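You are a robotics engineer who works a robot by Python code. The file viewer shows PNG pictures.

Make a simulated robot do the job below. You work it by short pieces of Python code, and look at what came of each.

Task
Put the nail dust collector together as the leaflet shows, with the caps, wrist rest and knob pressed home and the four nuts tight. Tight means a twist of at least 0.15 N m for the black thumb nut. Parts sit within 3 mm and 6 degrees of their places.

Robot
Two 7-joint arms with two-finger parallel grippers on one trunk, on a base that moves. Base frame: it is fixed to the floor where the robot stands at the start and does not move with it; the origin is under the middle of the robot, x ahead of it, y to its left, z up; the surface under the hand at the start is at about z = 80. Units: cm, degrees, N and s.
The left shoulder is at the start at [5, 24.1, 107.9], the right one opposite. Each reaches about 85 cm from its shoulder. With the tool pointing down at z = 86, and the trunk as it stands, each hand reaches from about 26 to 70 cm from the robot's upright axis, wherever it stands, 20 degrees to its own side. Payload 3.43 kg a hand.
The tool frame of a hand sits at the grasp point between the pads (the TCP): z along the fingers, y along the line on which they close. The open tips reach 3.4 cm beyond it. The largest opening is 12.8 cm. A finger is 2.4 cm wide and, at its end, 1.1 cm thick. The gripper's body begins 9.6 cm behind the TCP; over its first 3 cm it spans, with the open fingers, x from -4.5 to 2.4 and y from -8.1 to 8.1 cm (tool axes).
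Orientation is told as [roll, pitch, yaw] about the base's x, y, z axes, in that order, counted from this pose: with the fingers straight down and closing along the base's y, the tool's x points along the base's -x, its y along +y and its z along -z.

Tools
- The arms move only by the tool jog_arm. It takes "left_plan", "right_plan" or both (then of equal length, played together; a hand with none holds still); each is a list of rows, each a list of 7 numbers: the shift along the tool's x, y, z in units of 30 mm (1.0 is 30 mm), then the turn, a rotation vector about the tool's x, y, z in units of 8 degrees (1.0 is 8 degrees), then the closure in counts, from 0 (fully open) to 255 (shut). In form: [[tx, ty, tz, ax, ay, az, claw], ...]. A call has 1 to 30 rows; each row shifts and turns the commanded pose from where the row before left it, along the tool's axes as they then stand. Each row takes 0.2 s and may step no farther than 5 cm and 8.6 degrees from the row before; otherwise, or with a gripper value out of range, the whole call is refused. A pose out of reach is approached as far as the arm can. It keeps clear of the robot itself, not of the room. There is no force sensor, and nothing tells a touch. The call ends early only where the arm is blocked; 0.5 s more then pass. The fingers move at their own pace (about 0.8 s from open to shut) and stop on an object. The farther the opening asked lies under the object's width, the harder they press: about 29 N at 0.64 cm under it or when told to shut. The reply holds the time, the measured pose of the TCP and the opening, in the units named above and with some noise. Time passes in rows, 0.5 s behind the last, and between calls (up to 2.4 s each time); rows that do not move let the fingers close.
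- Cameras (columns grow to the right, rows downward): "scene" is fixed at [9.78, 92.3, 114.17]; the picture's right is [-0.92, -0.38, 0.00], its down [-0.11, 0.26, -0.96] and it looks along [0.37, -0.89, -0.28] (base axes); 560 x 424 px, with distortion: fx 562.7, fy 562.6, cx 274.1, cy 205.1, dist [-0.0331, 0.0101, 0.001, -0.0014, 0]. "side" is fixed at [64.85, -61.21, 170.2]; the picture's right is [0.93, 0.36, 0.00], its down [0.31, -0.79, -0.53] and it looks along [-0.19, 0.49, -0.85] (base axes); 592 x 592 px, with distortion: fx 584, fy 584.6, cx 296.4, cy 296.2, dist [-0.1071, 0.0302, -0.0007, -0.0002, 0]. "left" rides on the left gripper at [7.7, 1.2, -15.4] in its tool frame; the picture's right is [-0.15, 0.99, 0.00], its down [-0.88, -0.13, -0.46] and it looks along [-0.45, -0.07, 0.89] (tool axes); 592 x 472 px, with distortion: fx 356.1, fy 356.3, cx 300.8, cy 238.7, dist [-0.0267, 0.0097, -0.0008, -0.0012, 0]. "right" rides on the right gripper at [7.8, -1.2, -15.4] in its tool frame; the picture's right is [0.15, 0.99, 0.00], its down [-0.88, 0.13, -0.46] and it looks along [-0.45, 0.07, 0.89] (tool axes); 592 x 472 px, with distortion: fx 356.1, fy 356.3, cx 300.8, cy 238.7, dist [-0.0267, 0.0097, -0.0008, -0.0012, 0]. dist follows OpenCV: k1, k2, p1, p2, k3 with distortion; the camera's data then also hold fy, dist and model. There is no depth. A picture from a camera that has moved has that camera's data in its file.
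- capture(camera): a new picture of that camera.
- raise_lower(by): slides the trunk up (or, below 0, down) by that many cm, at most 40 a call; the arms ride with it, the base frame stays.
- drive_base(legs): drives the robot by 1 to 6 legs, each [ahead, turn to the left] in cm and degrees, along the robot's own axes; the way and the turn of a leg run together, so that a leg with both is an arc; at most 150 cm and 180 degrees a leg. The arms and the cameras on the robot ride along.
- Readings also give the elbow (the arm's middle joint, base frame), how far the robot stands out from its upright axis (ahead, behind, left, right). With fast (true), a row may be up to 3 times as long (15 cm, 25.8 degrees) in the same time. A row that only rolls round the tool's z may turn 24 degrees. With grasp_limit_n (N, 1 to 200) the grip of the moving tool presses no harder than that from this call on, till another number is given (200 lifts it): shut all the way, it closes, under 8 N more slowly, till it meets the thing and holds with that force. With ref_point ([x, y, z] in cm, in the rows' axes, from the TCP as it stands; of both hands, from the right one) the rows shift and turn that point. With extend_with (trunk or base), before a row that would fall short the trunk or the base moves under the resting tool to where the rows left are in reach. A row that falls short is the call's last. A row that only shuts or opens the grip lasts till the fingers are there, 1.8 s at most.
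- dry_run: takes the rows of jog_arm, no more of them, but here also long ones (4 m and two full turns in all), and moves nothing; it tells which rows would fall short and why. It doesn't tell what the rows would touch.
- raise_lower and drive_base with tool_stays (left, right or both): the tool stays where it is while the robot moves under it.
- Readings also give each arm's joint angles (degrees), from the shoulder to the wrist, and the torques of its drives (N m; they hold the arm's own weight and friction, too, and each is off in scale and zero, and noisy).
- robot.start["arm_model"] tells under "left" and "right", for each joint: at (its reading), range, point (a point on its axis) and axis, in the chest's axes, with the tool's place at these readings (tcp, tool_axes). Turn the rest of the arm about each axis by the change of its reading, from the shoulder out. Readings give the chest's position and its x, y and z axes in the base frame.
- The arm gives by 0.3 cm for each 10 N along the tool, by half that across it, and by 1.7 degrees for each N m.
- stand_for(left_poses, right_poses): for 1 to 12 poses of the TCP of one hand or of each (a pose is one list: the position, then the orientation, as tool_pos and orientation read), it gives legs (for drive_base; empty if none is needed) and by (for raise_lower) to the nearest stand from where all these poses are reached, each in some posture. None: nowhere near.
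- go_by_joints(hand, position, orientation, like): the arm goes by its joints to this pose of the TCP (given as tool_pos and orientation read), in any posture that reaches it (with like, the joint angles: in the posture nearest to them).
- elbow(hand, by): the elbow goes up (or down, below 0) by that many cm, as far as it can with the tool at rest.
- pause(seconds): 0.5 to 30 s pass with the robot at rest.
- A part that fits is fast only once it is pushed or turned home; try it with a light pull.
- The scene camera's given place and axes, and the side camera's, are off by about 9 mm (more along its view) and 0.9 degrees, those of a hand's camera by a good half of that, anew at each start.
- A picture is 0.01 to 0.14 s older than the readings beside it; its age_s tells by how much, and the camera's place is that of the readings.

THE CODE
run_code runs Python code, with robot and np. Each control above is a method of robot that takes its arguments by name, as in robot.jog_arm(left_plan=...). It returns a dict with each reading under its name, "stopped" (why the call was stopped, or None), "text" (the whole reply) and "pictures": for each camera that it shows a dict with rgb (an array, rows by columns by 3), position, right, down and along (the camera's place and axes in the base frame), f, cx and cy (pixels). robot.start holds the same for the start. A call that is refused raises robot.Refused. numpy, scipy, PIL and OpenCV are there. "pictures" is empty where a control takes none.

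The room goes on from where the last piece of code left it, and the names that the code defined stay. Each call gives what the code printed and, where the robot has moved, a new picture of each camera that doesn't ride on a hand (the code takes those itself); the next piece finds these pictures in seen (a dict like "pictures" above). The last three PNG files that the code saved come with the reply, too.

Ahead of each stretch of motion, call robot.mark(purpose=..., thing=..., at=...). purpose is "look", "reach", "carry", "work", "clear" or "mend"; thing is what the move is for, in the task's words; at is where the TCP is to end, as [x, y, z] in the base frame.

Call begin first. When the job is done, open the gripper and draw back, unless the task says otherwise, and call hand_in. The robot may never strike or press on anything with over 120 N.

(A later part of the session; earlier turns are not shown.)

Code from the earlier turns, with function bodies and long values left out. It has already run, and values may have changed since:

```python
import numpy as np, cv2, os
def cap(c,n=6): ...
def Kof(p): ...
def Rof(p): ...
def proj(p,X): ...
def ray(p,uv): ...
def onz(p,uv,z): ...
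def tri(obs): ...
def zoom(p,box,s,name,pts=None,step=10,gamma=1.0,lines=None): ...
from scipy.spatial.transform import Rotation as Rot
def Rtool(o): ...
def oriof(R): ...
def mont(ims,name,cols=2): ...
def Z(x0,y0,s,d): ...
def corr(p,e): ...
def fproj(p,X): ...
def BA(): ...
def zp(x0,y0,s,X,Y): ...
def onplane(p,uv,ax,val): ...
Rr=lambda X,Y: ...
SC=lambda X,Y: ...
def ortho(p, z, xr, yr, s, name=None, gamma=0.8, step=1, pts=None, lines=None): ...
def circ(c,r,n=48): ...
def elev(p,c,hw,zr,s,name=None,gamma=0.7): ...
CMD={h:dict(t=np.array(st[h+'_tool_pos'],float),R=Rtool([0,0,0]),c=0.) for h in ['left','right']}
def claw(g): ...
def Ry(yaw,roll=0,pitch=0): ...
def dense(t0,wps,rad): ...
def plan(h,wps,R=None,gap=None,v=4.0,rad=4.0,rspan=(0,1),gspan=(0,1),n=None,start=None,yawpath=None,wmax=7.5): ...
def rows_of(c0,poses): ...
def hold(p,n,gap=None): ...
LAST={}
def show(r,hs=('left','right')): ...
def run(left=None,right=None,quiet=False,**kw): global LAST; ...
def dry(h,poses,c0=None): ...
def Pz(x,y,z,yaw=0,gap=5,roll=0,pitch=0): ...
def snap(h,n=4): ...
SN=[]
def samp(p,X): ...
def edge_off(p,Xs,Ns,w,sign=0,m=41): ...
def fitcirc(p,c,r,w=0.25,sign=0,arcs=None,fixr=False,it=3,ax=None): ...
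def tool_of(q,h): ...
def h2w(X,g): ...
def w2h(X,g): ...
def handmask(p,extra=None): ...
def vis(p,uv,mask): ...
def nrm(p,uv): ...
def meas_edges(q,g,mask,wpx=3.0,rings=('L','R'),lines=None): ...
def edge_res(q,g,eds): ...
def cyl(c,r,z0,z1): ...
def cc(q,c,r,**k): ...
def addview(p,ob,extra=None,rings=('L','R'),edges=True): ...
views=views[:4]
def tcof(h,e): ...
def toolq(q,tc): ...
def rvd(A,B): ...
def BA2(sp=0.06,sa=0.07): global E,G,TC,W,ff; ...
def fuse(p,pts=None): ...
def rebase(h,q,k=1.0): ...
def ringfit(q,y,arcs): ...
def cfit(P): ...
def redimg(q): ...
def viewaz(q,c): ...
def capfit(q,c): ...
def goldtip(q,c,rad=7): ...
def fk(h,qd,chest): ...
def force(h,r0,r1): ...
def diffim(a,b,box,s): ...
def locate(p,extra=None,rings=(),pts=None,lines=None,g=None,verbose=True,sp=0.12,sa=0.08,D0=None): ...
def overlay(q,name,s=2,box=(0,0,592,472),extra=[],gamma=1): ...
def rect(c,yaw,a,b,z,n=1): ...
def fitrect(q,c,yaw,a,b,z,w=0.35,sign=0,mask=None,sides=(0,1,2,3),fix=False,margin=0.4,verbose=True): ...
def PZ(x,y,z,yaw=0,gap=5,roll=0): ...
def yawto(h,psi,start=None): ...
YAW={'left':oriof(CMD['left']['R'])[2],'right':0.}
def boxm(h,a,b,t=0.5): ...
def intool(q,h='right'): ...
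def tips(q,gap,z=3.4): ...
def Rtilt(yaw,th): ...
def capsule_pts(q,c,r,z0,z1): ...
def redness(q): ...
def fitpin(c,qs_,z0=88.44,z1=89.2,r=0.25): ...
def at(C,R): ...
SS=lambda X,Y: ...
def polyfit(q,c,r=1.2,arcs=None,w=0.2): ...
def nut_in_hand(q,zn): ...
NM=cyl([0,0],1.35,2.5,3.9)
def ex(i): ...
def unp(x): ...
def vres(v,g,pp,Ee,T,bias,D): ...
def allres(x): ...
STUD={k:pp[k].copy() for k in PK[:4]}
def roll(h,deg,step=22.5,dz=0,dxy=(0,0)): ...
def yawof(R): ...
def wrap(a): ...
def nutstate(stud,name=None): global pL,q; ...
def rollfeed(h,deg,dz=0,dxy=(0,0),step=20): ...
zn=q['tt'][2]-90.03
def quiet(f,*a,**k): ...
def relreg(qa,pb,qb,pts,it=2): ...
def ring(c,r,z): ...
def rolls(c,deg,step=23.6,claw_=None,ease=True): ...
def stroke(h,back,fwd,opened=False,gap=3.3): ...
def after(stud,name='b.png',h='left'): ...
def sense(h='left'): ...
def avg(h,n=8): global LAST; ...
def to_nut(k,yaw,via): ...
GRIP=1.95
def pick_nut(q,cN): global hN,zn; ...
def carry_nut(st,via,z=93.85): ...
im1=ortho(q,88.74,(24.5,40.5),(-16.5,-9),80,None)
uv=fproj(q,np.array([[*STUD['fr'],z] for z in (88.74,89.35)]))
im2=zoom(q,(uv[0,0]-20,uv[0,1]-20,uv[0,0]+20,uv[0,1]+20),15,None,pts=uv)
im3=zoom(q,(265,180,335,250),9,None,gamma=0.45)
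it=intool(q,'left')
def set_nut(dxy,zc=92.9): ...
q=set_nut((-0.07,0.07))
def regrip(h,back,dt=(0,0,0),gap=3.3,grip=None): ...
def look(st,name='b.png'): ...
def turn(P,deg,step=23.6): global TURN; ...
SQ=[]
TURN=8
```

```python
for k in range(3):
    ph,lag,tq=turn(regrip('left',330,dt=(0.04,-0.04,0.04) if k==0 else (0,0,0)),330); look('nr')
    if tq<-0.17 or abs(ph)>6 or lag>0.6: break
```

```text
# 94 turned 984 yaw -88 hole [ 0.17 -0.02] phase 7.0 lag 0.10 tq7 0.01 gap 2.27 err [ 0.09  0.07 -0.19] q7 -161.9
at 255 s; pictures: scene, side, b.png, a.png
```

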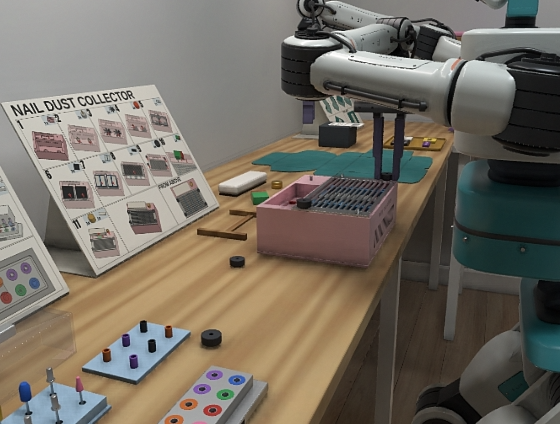

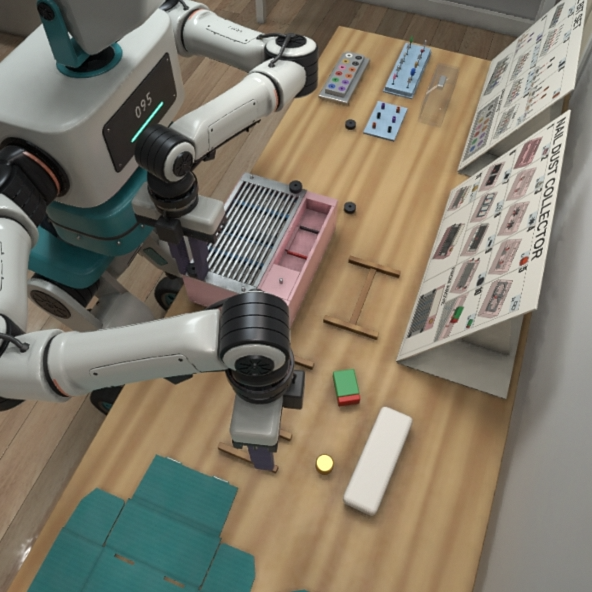

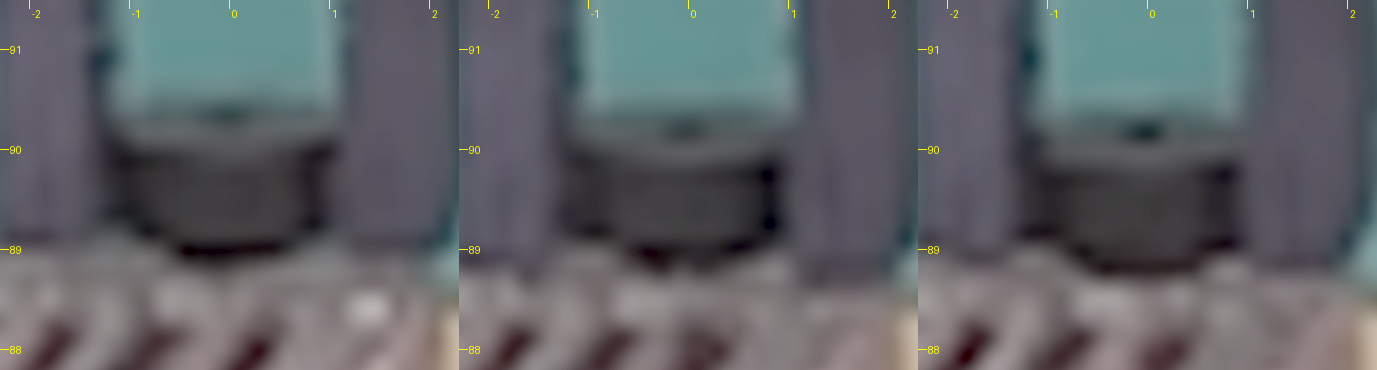

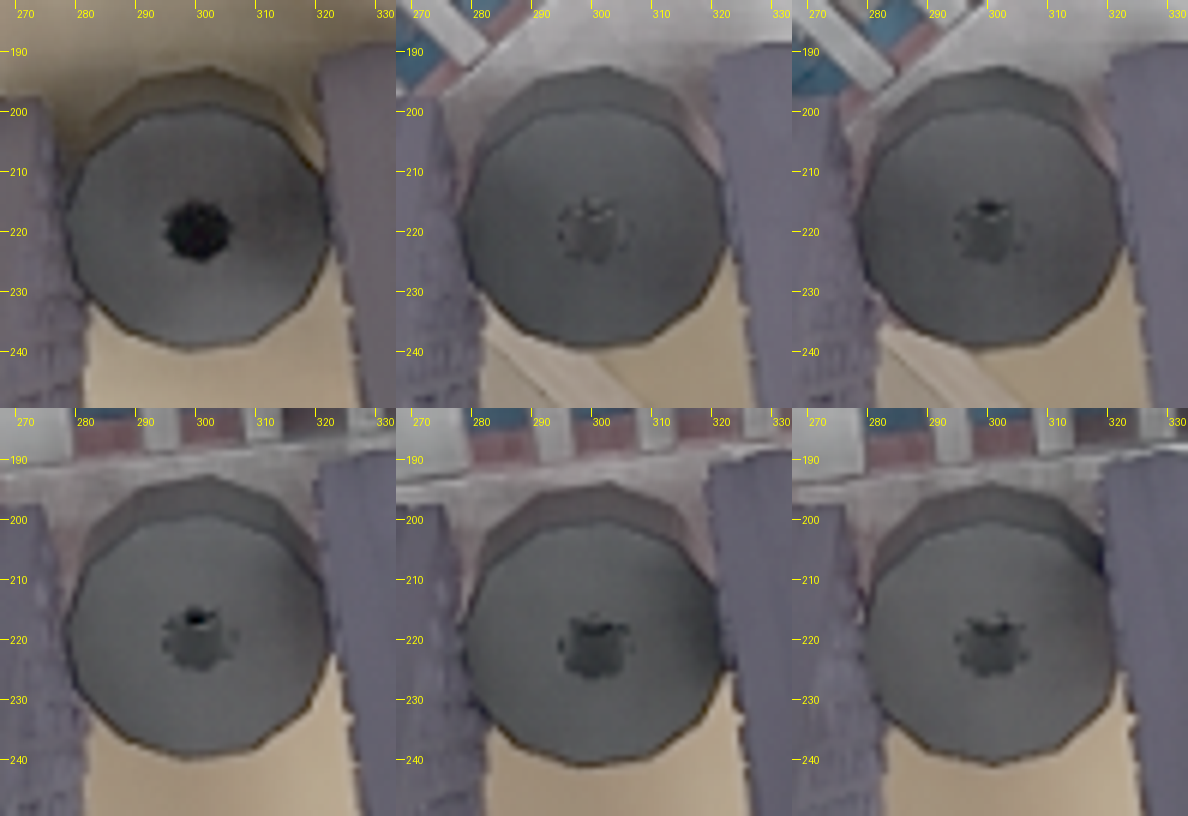

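```python
for k in range(2):
    ph,lag,tq=turn(regrip('left',330),330); look('nr')
    if tq<-0.17 or lag>0.6: break
```

```text
# 95 turned 1314 yaw -88 hole [0.02 0.02] phase 7.0 lag -0.00 tq7 -0.02 gap 2.4 err [ 0.01 -0.06 -0.05] q7 -161.9
# 96 turned 1644 yaw -88 hole [ 0.07 -0.03] phase -11.0 lag -0.10 tq7 0.04 gap 2.31 err [ 0.01 -0.01 -0.02] q7 -162.2
at 270 s; pictures: scene, side, b.png, a.png
```

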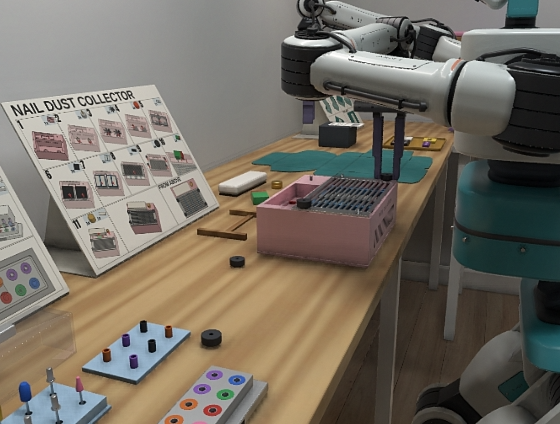

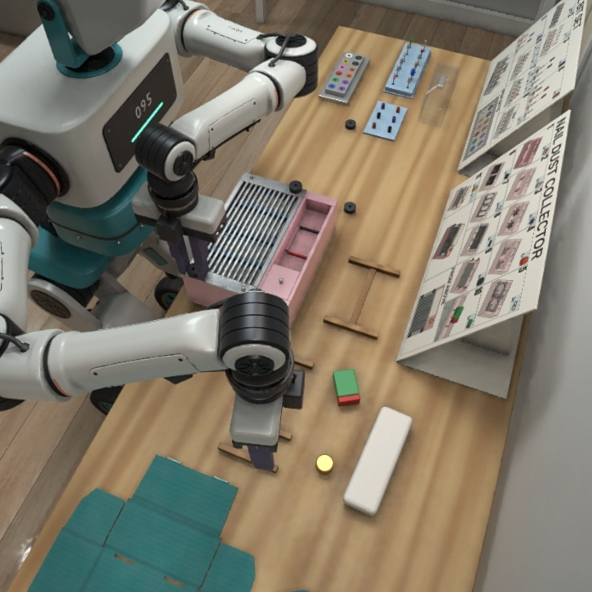

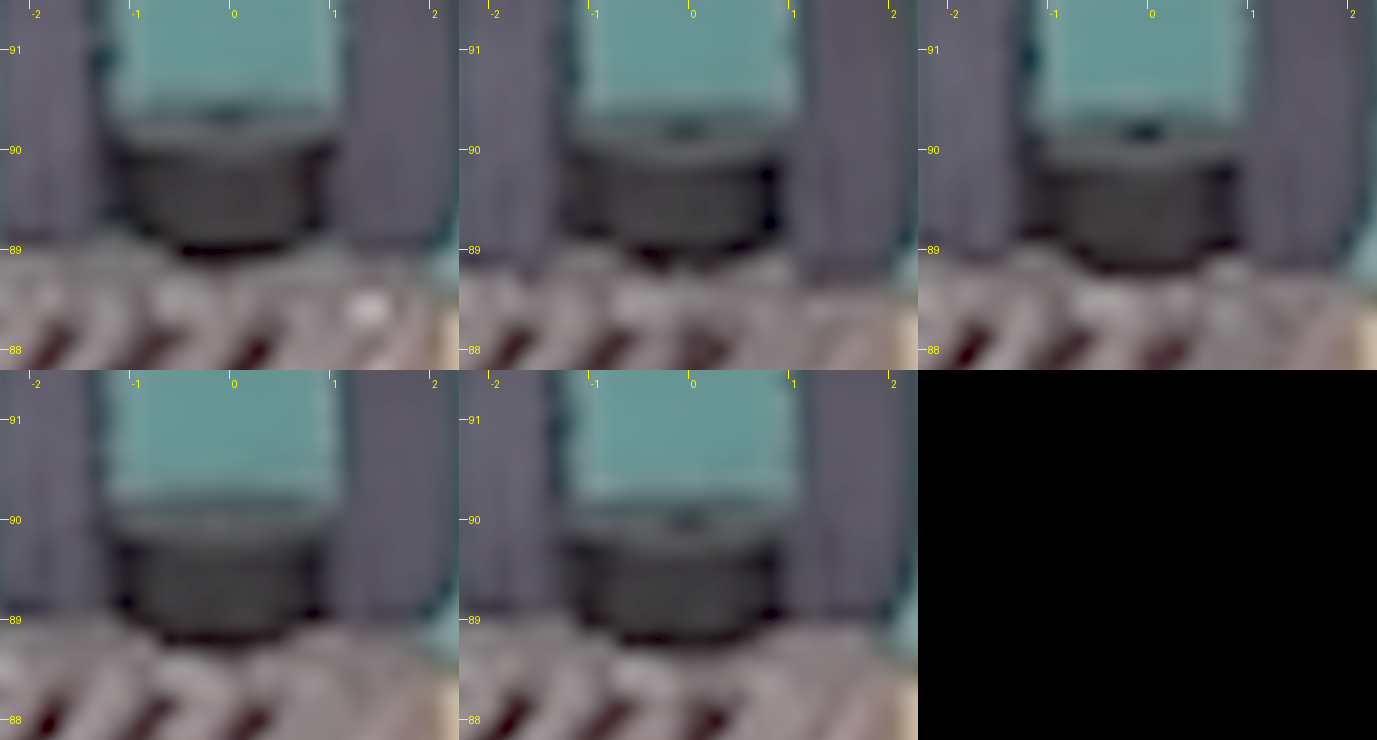

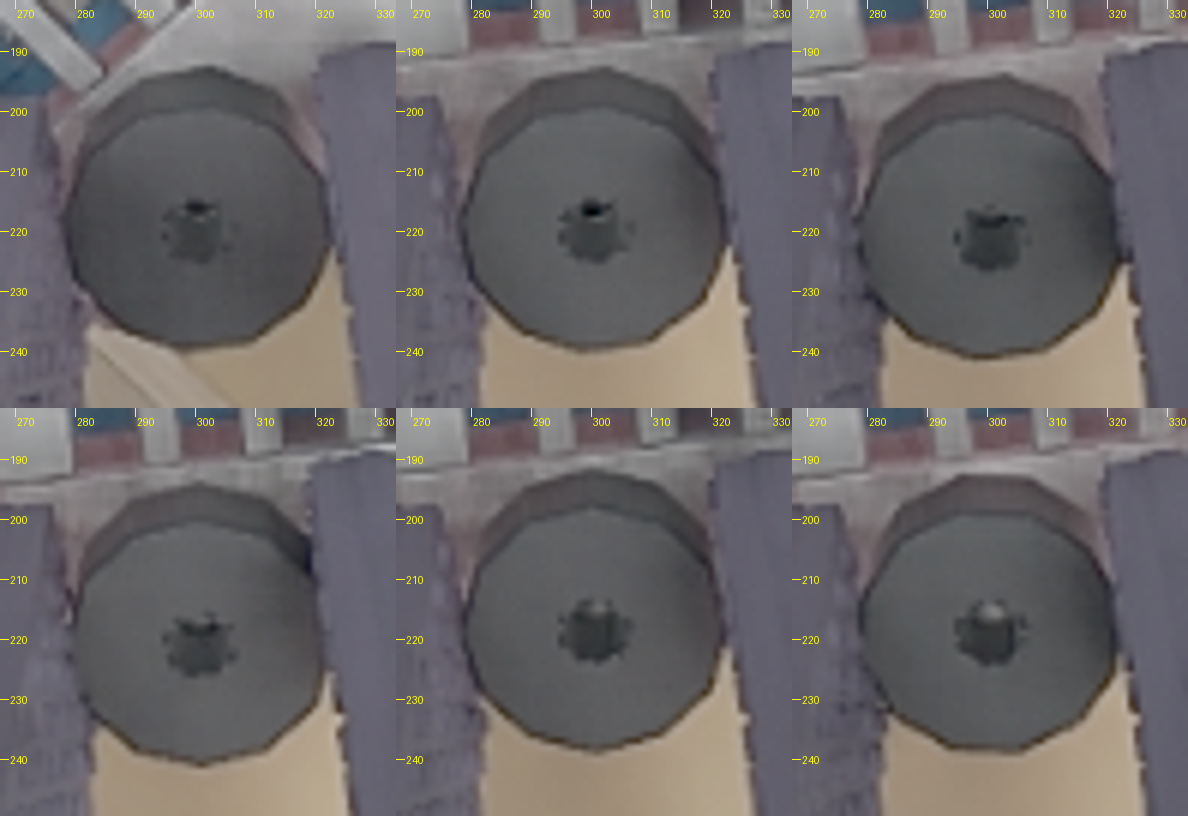

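```python
def tighten(P,maxdeg,first=24,step=24):
    global TURN
    done=0
    while done<maxdeg:
        d=min(first if done==0 else step,maxdeg-done); c=P[-1] if P else CMD['left']
        r=run(left=P+rolls(c,d,step=8 if d<=32 else 16),quiet=True); P=[]; YAW['left']-=d; TURN+=d; done+=d
        ph,lag,tq=sense()
        if tq<-0.28: return True
        if tq<-0.13: step=10
    return False
ok=tighten(regrip('left',150,dt=(0,0,-0.08),grip=0.001),155); print(ok); look('nr')
```

```text
# 97 turned 1668 yaw 38 hole [0.08 0.03] phase 8.0 lag 0.50 tq7 -0.19 gap 2.2 err [-0.04 -0.04  0.01] q7 -36.1
# 98 turned 1678 yaw 28 hole [0.08 0.03] phase 10.0 lag 1.20 tq7 -0.58 gap 2.21 err [-0.03 -0.04  0.01] q7 -45.5
True
at 275 s; pictures: scene, side, b.png, a.png
```

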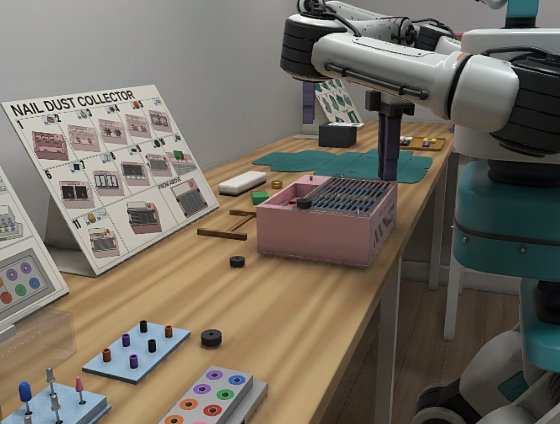

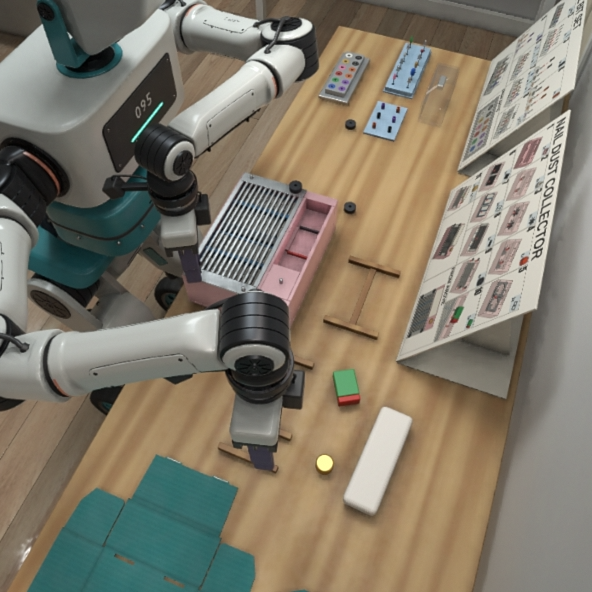

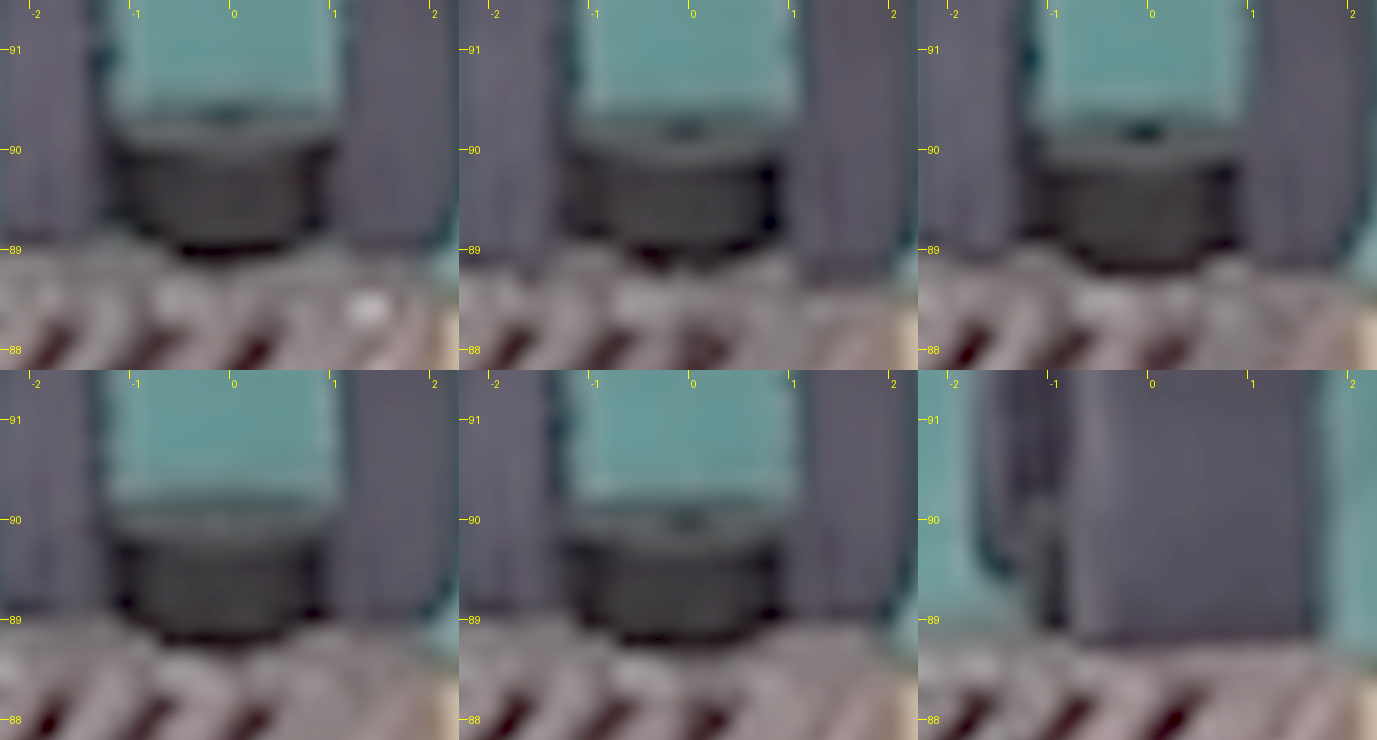

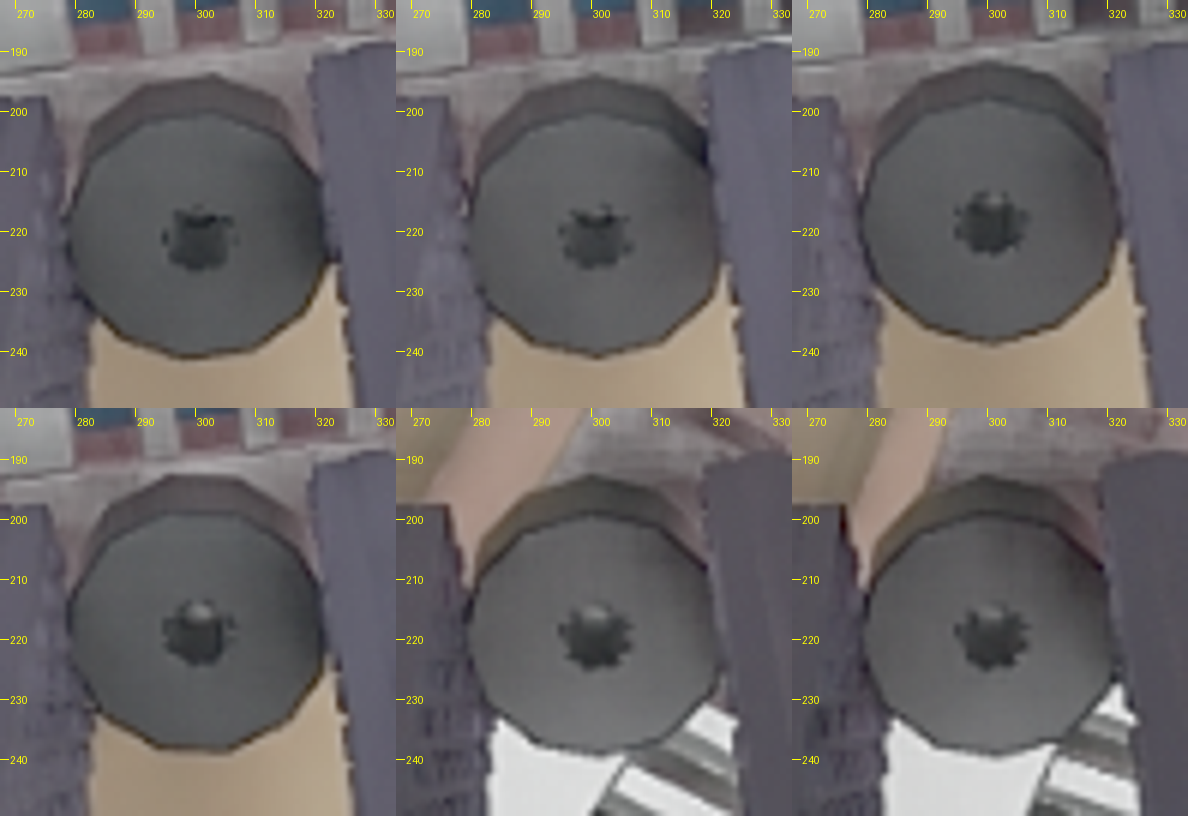

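```python
def prof(q_,c,us,zs):
    v=np.array(c[:2])-q_['position'][:2]; v/=np.linalg.norm(v); u=np.array([v[1],-v[0]])
    X=np.array([[[c[0]+u[0]*a,c[1]+u[1]*a,z] for a in us] for z in zs]); return samp(q_,X).mean(1)
zs=np.arange(88.3,91.2,0.01)
for q_ in SQ[:5]:
    I=(prof(q_,STUD['nr'],np.linspace(-0.7,0.7,15),zs)/255)**2.2
    g=I.mean(1); up=zs>89.7; teal=g[zs>90.9].mean(); top=g[(zs>89.3)&(zs<89.6)].mean()
    a=((teal-g[up])/(teal-top)).sum()*0.01+89.7
    lo=(zs<89.4)&(zs>88.5); gr=g[(zs>88.4)&(zs<88.55)].mean(); b=89.4-((gr-g[lo])/(gr-top)).sum()*0.01
    print(round(a,3),round(b,3))
q98=locate(SN[98],extra=NM); overlay(q98,'n1.png',s=1.5)
```

```text
90.482 88.734
90.427 88.69
90.377 88.654
90.297 88.617
90.263 88.606
locate n 0 med None D [-0.04  0.1  -0.04  0.01  0.09 -0.03] tool [ 27.86 -14.38  92.71] [-0.15  0.29 29.27] t-cmd [-0.11 -0.03 -0.07] t-read [-0.08  0.02 -0.08]
at 275 s; pictures: n1.png
```

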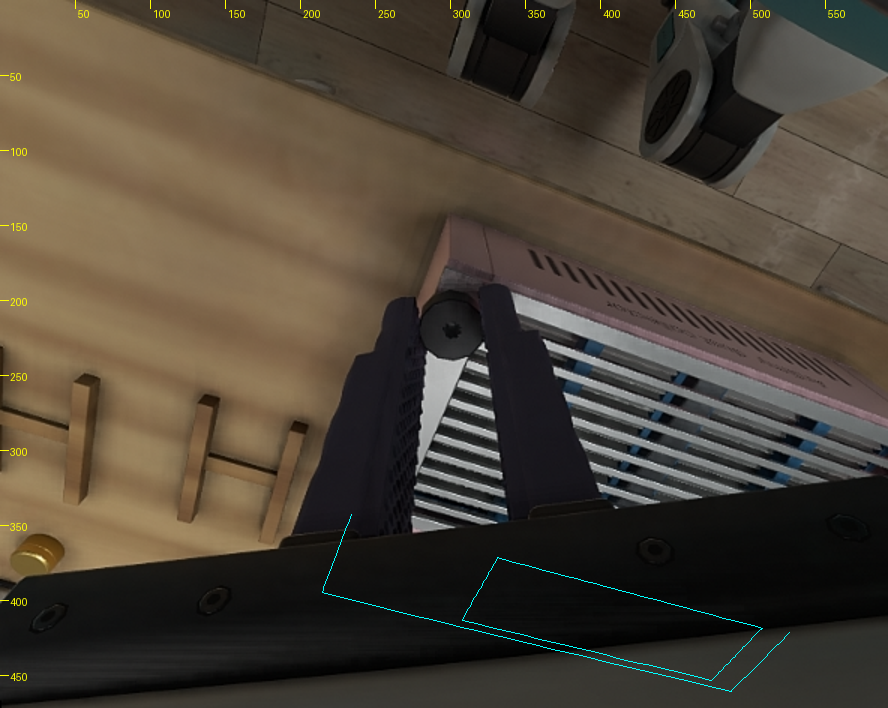

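```python
q,cN=to_nut('N1',255,[[46.23,15.97,96]])
```

```text
23 max step 2.7339694502139658 16.449275362318886
left pos [46.23 15.99 85.01] err [ 0.    0.02 -0.19] ori [0.1, 0.1, -105.1] gap 3.86 q [106.6, 35.9, -110.2, 100.6, -78.5, 77.6, 136.0] tq [14.12, -1.11, 7.07, -1.17, 0.01, -0.01, 0.05]
clock 280.8 stopped None chest [-0.08, 0.06, 107.87] base [-0.22, -0.08, 0.3]
snap 99 left cam in read frame [  7.65   1.23 -15.4 ] in cmd frame [  7.64   1.21 -15.23]
fuse tool [46.27 15.91 85.07] [   0.13    0.07 -105.11] t-cmd [ 0.04 -0.06 -0.13]
nut [46.15 15.89 81.06] 0.2938027031654036 0.008413016883030349 phase 14.0 rel tool [-0.12 -0.01]
at 281 s; pictures: scene, side, a.png
```

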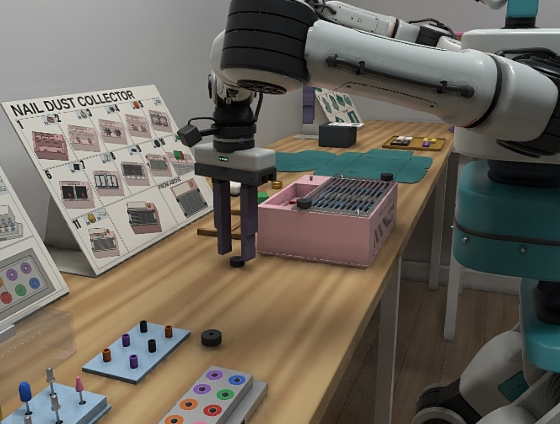

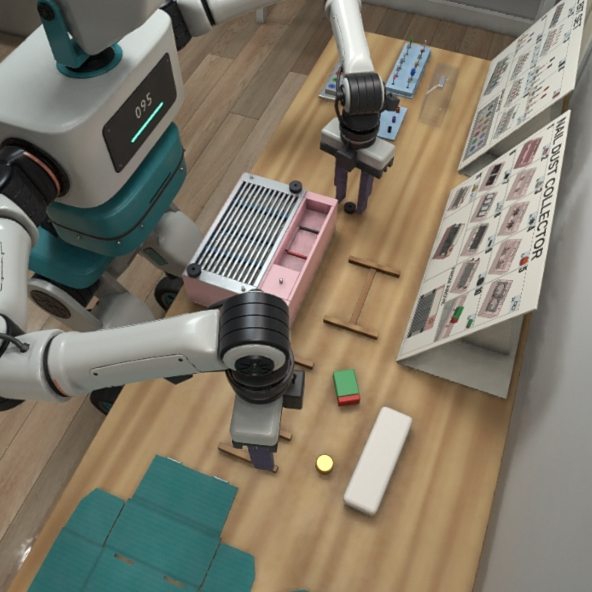

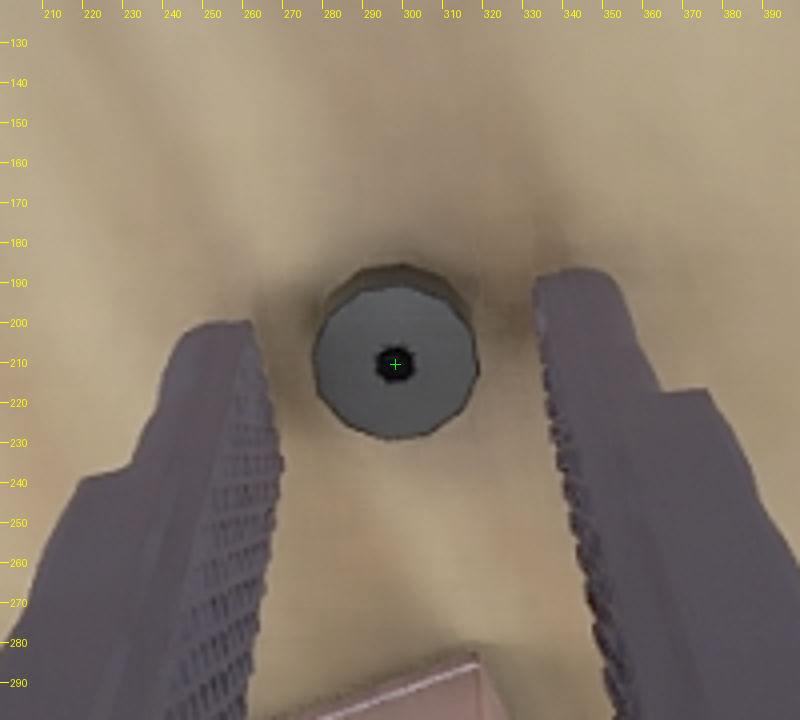

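```python
q=pick_nut(q,cN)
if 2.15<LAST['left_finger_gap']<2.55: q,cn=carry_nut('fr',[])
```

```text
left pos [46.14 15.93 83.53] err [ 0.01 -0.03 -0.23] ori [0.1, 0.1, -105.1] gap 2.32 q [105.0, 35.8, -111.0, 101.0, -80.2, 76.0, 136.7] tq [14.17, -0.91, 7.37, -0.91, 0.05, 0.07, 0.05]
clock 281.9 stopped None chest [-0.08, 0.06, 107.87] base [-0.22, -0.08, 0.3]
snap 100 left cam in read frame [  7.75   1.12 -15.26] in cmd frame [  7.7    1.13 -15.05]
fuse tool [46.14 15.91 83.51] [   0.15    0.05 -105.06] t-cmd [ 0.02 -0.05 -0.25]
zn 2.44983624625948 hN [-0.01  0.    2.45]
[[46.1, 16.0, 84.2], [46.1, 16.0, 85.4], [46.1, 16.0, 87.4], [46.1, 16.0, 90.3], [46.1, 15.8, 93.7], [45.4, 13.6, 96.0], [44.4, 10.3, 96.2], [43.4, 6.9, 96.2], [42.4, 3.6, 96.2], [41.4, 0.3, 96.2], [40.4, -3.0, 96.2], [39.4, -6.3, 96.2], [38.4, -9.6, 96.2], [37.6, -12.4, 96.2], [37.1, -14.1, 95.4], [37.0, -14.4, 94.3], [37.0, -14.4, 93.9]]
left pos [ 36.91 -14.33  93.75] err [-0.06  0.07 -0.1 ] ori [0.1, 0.1, -105.1] gap 2.33 q [114.4, -13.0, -98.6, 74.7, -63.3, 83.4, 159.3] tq [12.93, 3.22, 7.33, -2.2, 0.02, -0.04, 0.07]
clock 285.6 stopped None chest [0.05, -0.1, 107.71] base [-0.22, -0.08, 0.3]
snap 101 left cam in read frame [  7.64   1.17 -15.37] in cmd frame [  7.66   1.08 -15.29]
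locate n 51 med 0.26 D [ 0.04 -0.19  0.1  -0.01  0.02  0.05] tool [ 37.02 -14.37  93.64] [   0.14    0.1  -105.06] t-cmd [ 0.04  0.03 -0.21] t-read [ 0.11 -0.04 -0.11]
in hand [0.01 0.   2.45] nut top [ 37.03 -14.36  91.19] offset [ 0.03 -0.05]
at 286 s; pictures: scene, side, n1.png
```

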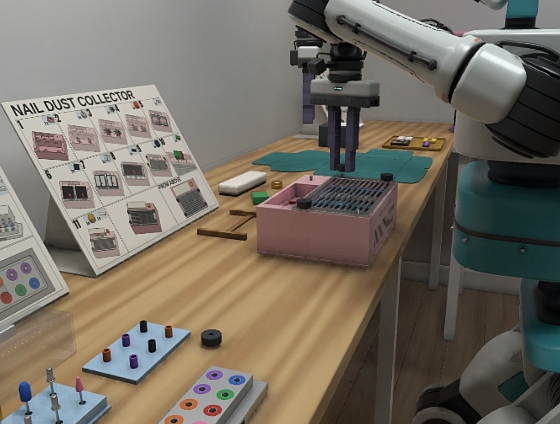

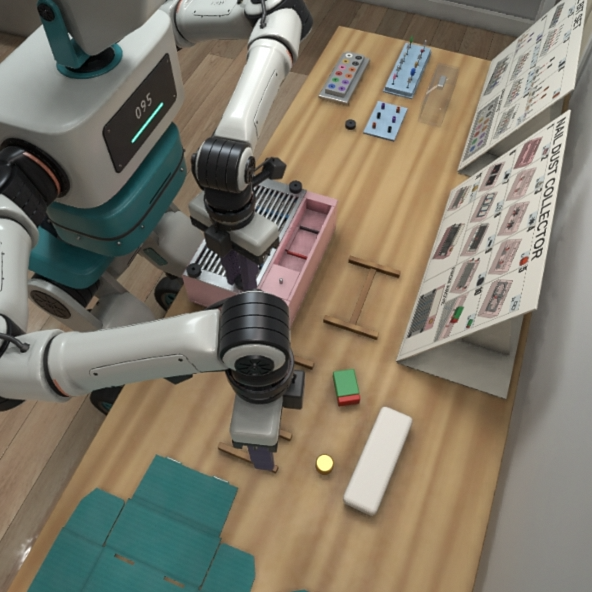

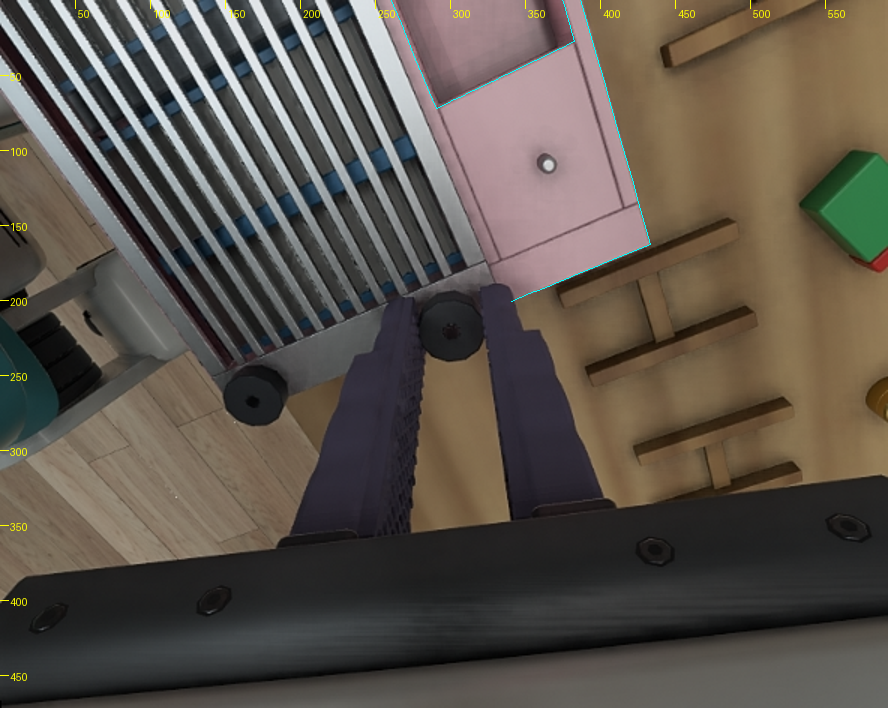

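```python
print('nut nr seen at',fitcirc(q,[*STUD['nr'],90.0],0.28,sign=1,w=0.3)[:2]); q101=q
q=set_nut((0.0,-0.05),zc=92.78)
zoom(q,(200,120,400,300),4,'a.png',gamma=0.6)
print(LAST.get("left joints allow a turn about the tool's z of"))
```

```text
nut nr seen at (array([ 28.04, -14.43,  90.  ]), np.float64(0.27791333802395946))
left pos [ 36.93 -14.48  92.86] err [-0.04 -0.03  0.08] ori [0.2, 0.1, -105.1] gap 2.32 q [113.7, -13.2, -99.3, 75.1, -63.9, 82.5, 159.6] tq [12.14, 1.58, 6.59, -1.26, 0.37, -0.26, 0.09]
clock 286.6 stopped None chest [0.04, -0.08, 107.72] base [-0.22, -0.08, 0.3]
force [1.38 1.03 3.8 ]
snap 102 left cam in read frame [  7.8    1.22 -15.3 ] in cmd frame [  7.73   1.15 -15.4 ]
locate n 49 med 0.27 D [-0.01 -0.09  0.12 -0.05  0.02  0.04] tool [ 37.04 -14.46  92.72] [   0.22    0.07 -105.01] t-cmd [ 0.06 -0.01 -0.06] t-read [ 0.11  0.02 -0.14]
far edge fit [-0.    0.01 -2.45] nut top z 90.26668366413271
[330.0, -10.0]
at 287 s; pictures: scene, side, a.png
```

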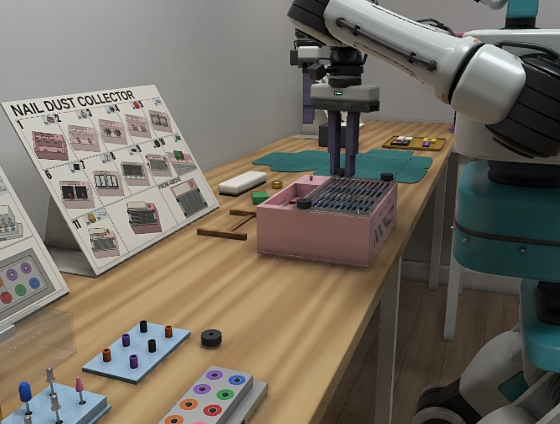

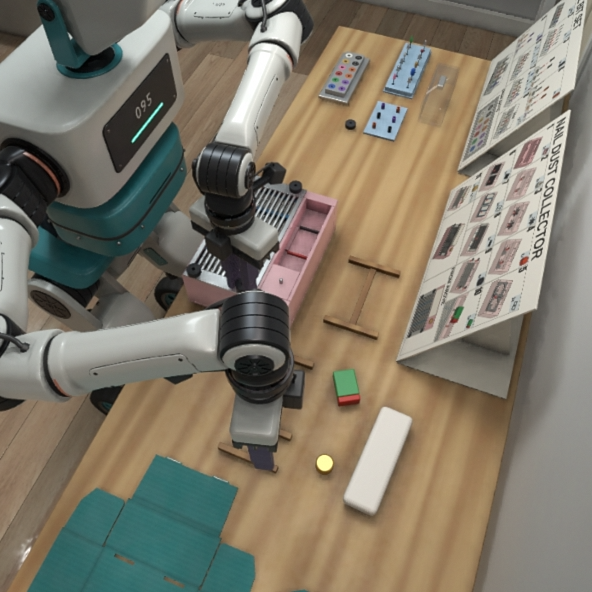

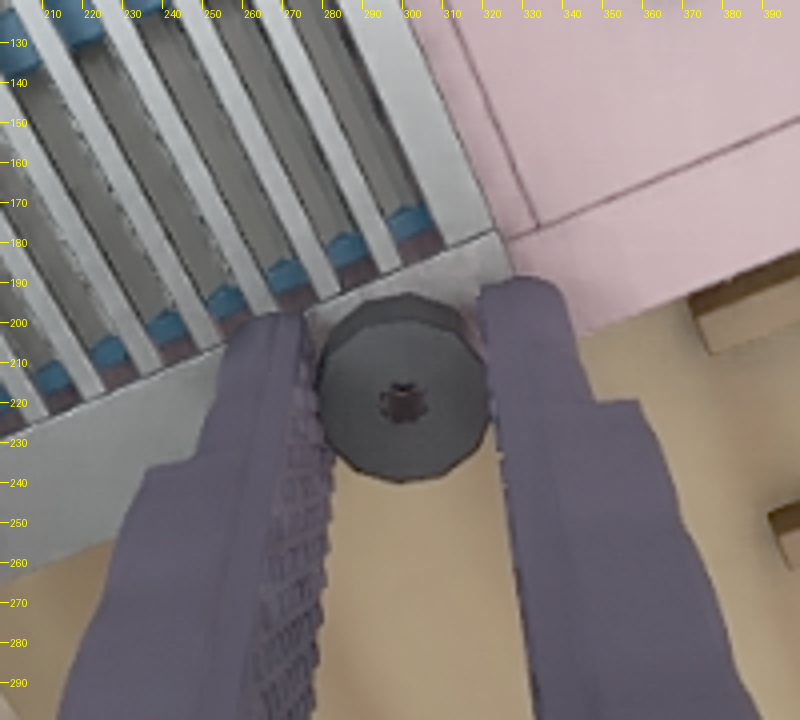

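```python
GRIP=1.88
SQ=[]; TURN=8; YAW['left']-=8
robot.mark(purpose='work',thing='third thumb nut',at=[*STUD['fr'],92.6])
ph,lag,tq=turn(rollfeed('left',8,dz=-0.05),322); look('fr')
for k in range(3):
    if tq<-0.17 or lag>0.7: break
    ph,lag,tq=turn(regrip('left',330,dt=(0.02,0,0.05) if k==0 else (0,0,0)),330); look('fr')
print(LAST["left joints allow a turn about the tool's z of"])
```

```text
# 103 turned 330 yaw -75 hole [ 0.09 -0.03] phase 7.0 lag -0.10 tq7 -0.05 gap 2.27 err [ 0.06 -0.02 -0.07] q7 -166.2
# 104 turned 660 yaw -75 hole [ 0.13 -0.03] phase 9.0 lag -0.10 tq7 -0.09 gap 2.34 err [-0.04 -0.04 -0.33] q7 -165.9
# 105 turned 990 yaw -75 hole [ 0.03 -0.  ] phase 8.0 lag 0.10 tq7 -0.03 gap 2.39 err [-0.03 -0.13 -0.14] q7 -165.9
# 106 turned 1320 yaw -75 hole [ 0.15 -0.02] phase 8.0 lag -0.20 tq7 -0.06 gap 2.26 err [-0.01 -0.05 -0.36] q7 -166.3
[0.0, -340.0]
at 314 s; pictures: scene, side, b.png, a.png
```

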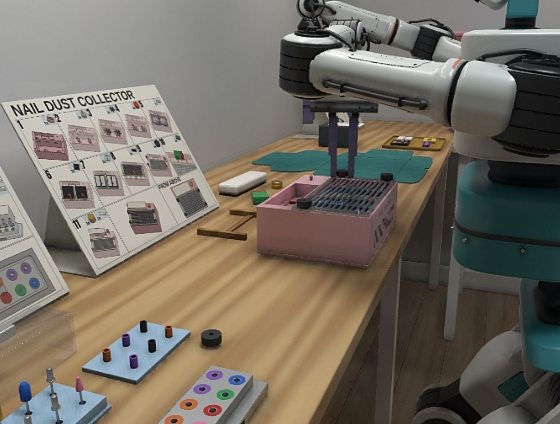

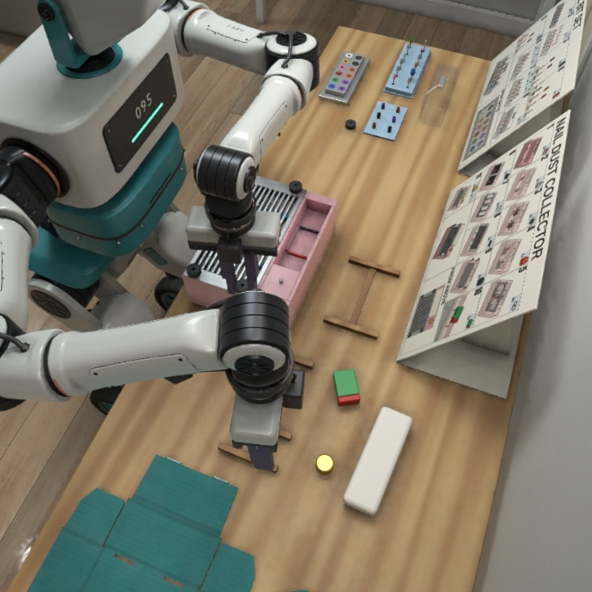

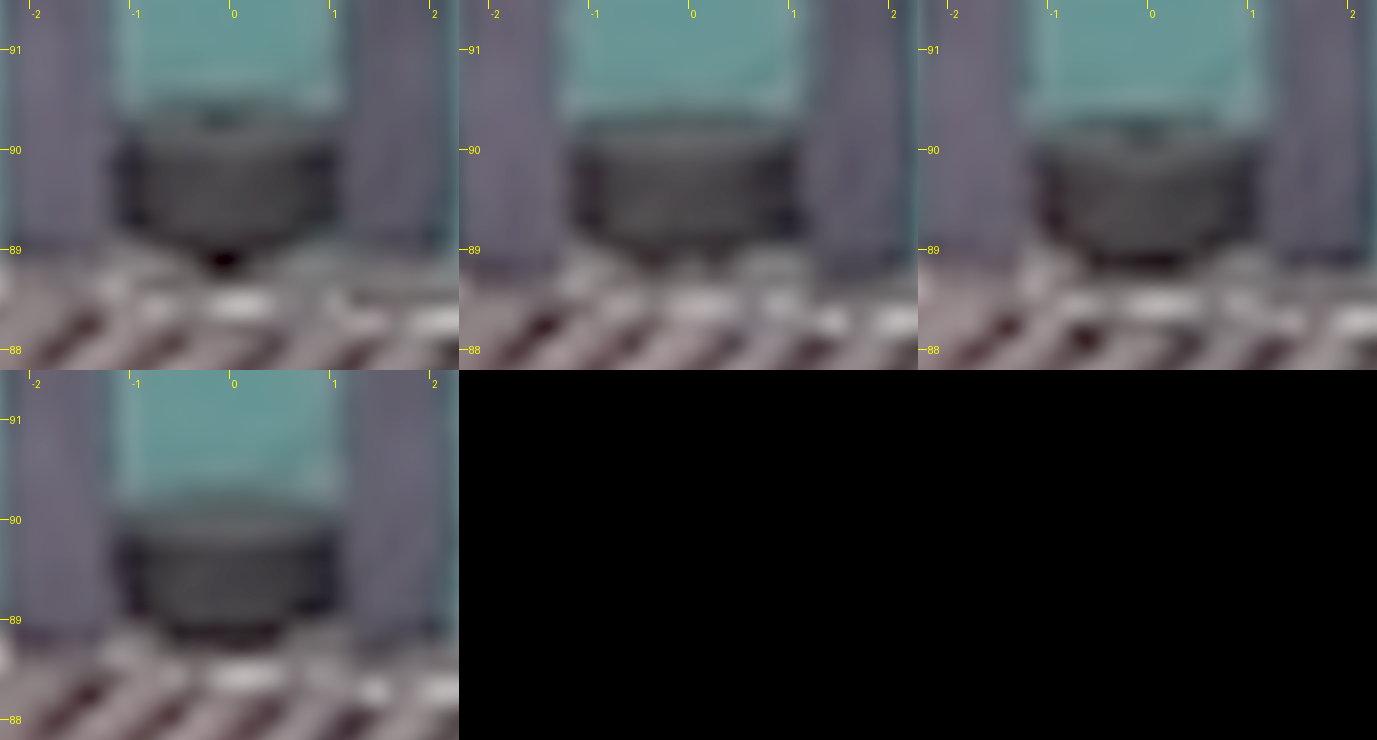

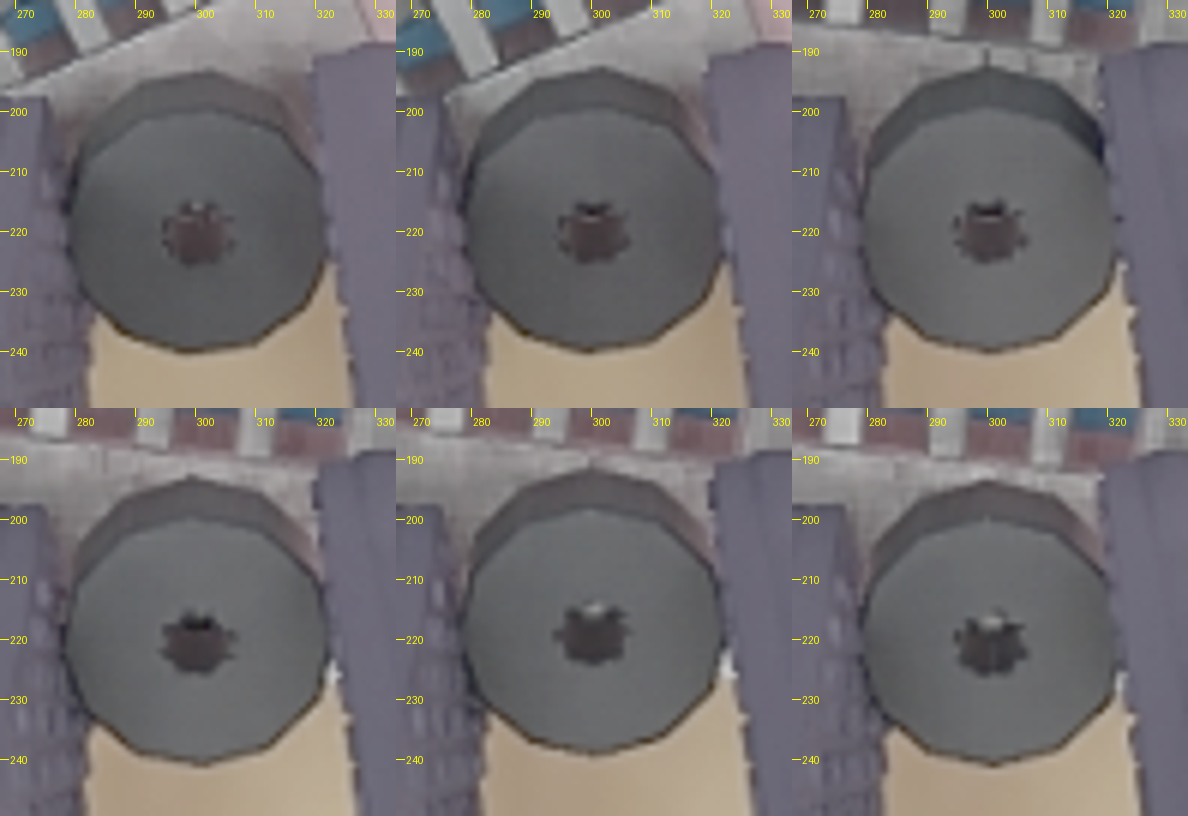

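```python
def tighten(P,maxdeg,step=8):
    global TURN
    done=0
    while done<maxdeg:
        d=min(step,maxdeg-done); c=P[-1] if P else CMD['left']
        r=run(left=P+rolls(c,d,step=8),quiet=True); P=[]; YAW['left']-=d; TURN+=d; done+=d
        ph,lag,tq=sense()
        if tq<-0.27: return True
        if tq<-0.12: step=5
    return False
def laststroke(P,segs,ph0,room):
    for d in segs:
        ph,lag,tq=turn(P,d); P=[]; room-=d
        if tq<-0.15 or abs((ph-ph0+15)%30-15)>5: return True,room,tq
        ph0=ph
    return False,room,tq
hit,room,tq=laststroke(regrip('left',330,dt=(0,0,0.1)),[115,70,70,45],8,330); print(hit,room); look('fr')
```

```text
# 107 turned 1435 yaw 140 hole [-0. -0.] phase 9.0 lag -0.20 tq7 0.01 gap 2.38 err [-0.09 -0.02 -0.23] q7 47.2
# 108 turned 1505 yaw 70 hole [0.23 0.02] phase -4.0 lag 0.30 tq7 -0.27 gap 2.28 err [ 0.01 -0.13 -0.16] q7 -21.3
True 145
at 321 s; pictures: scene, side, b.png, a.png
```

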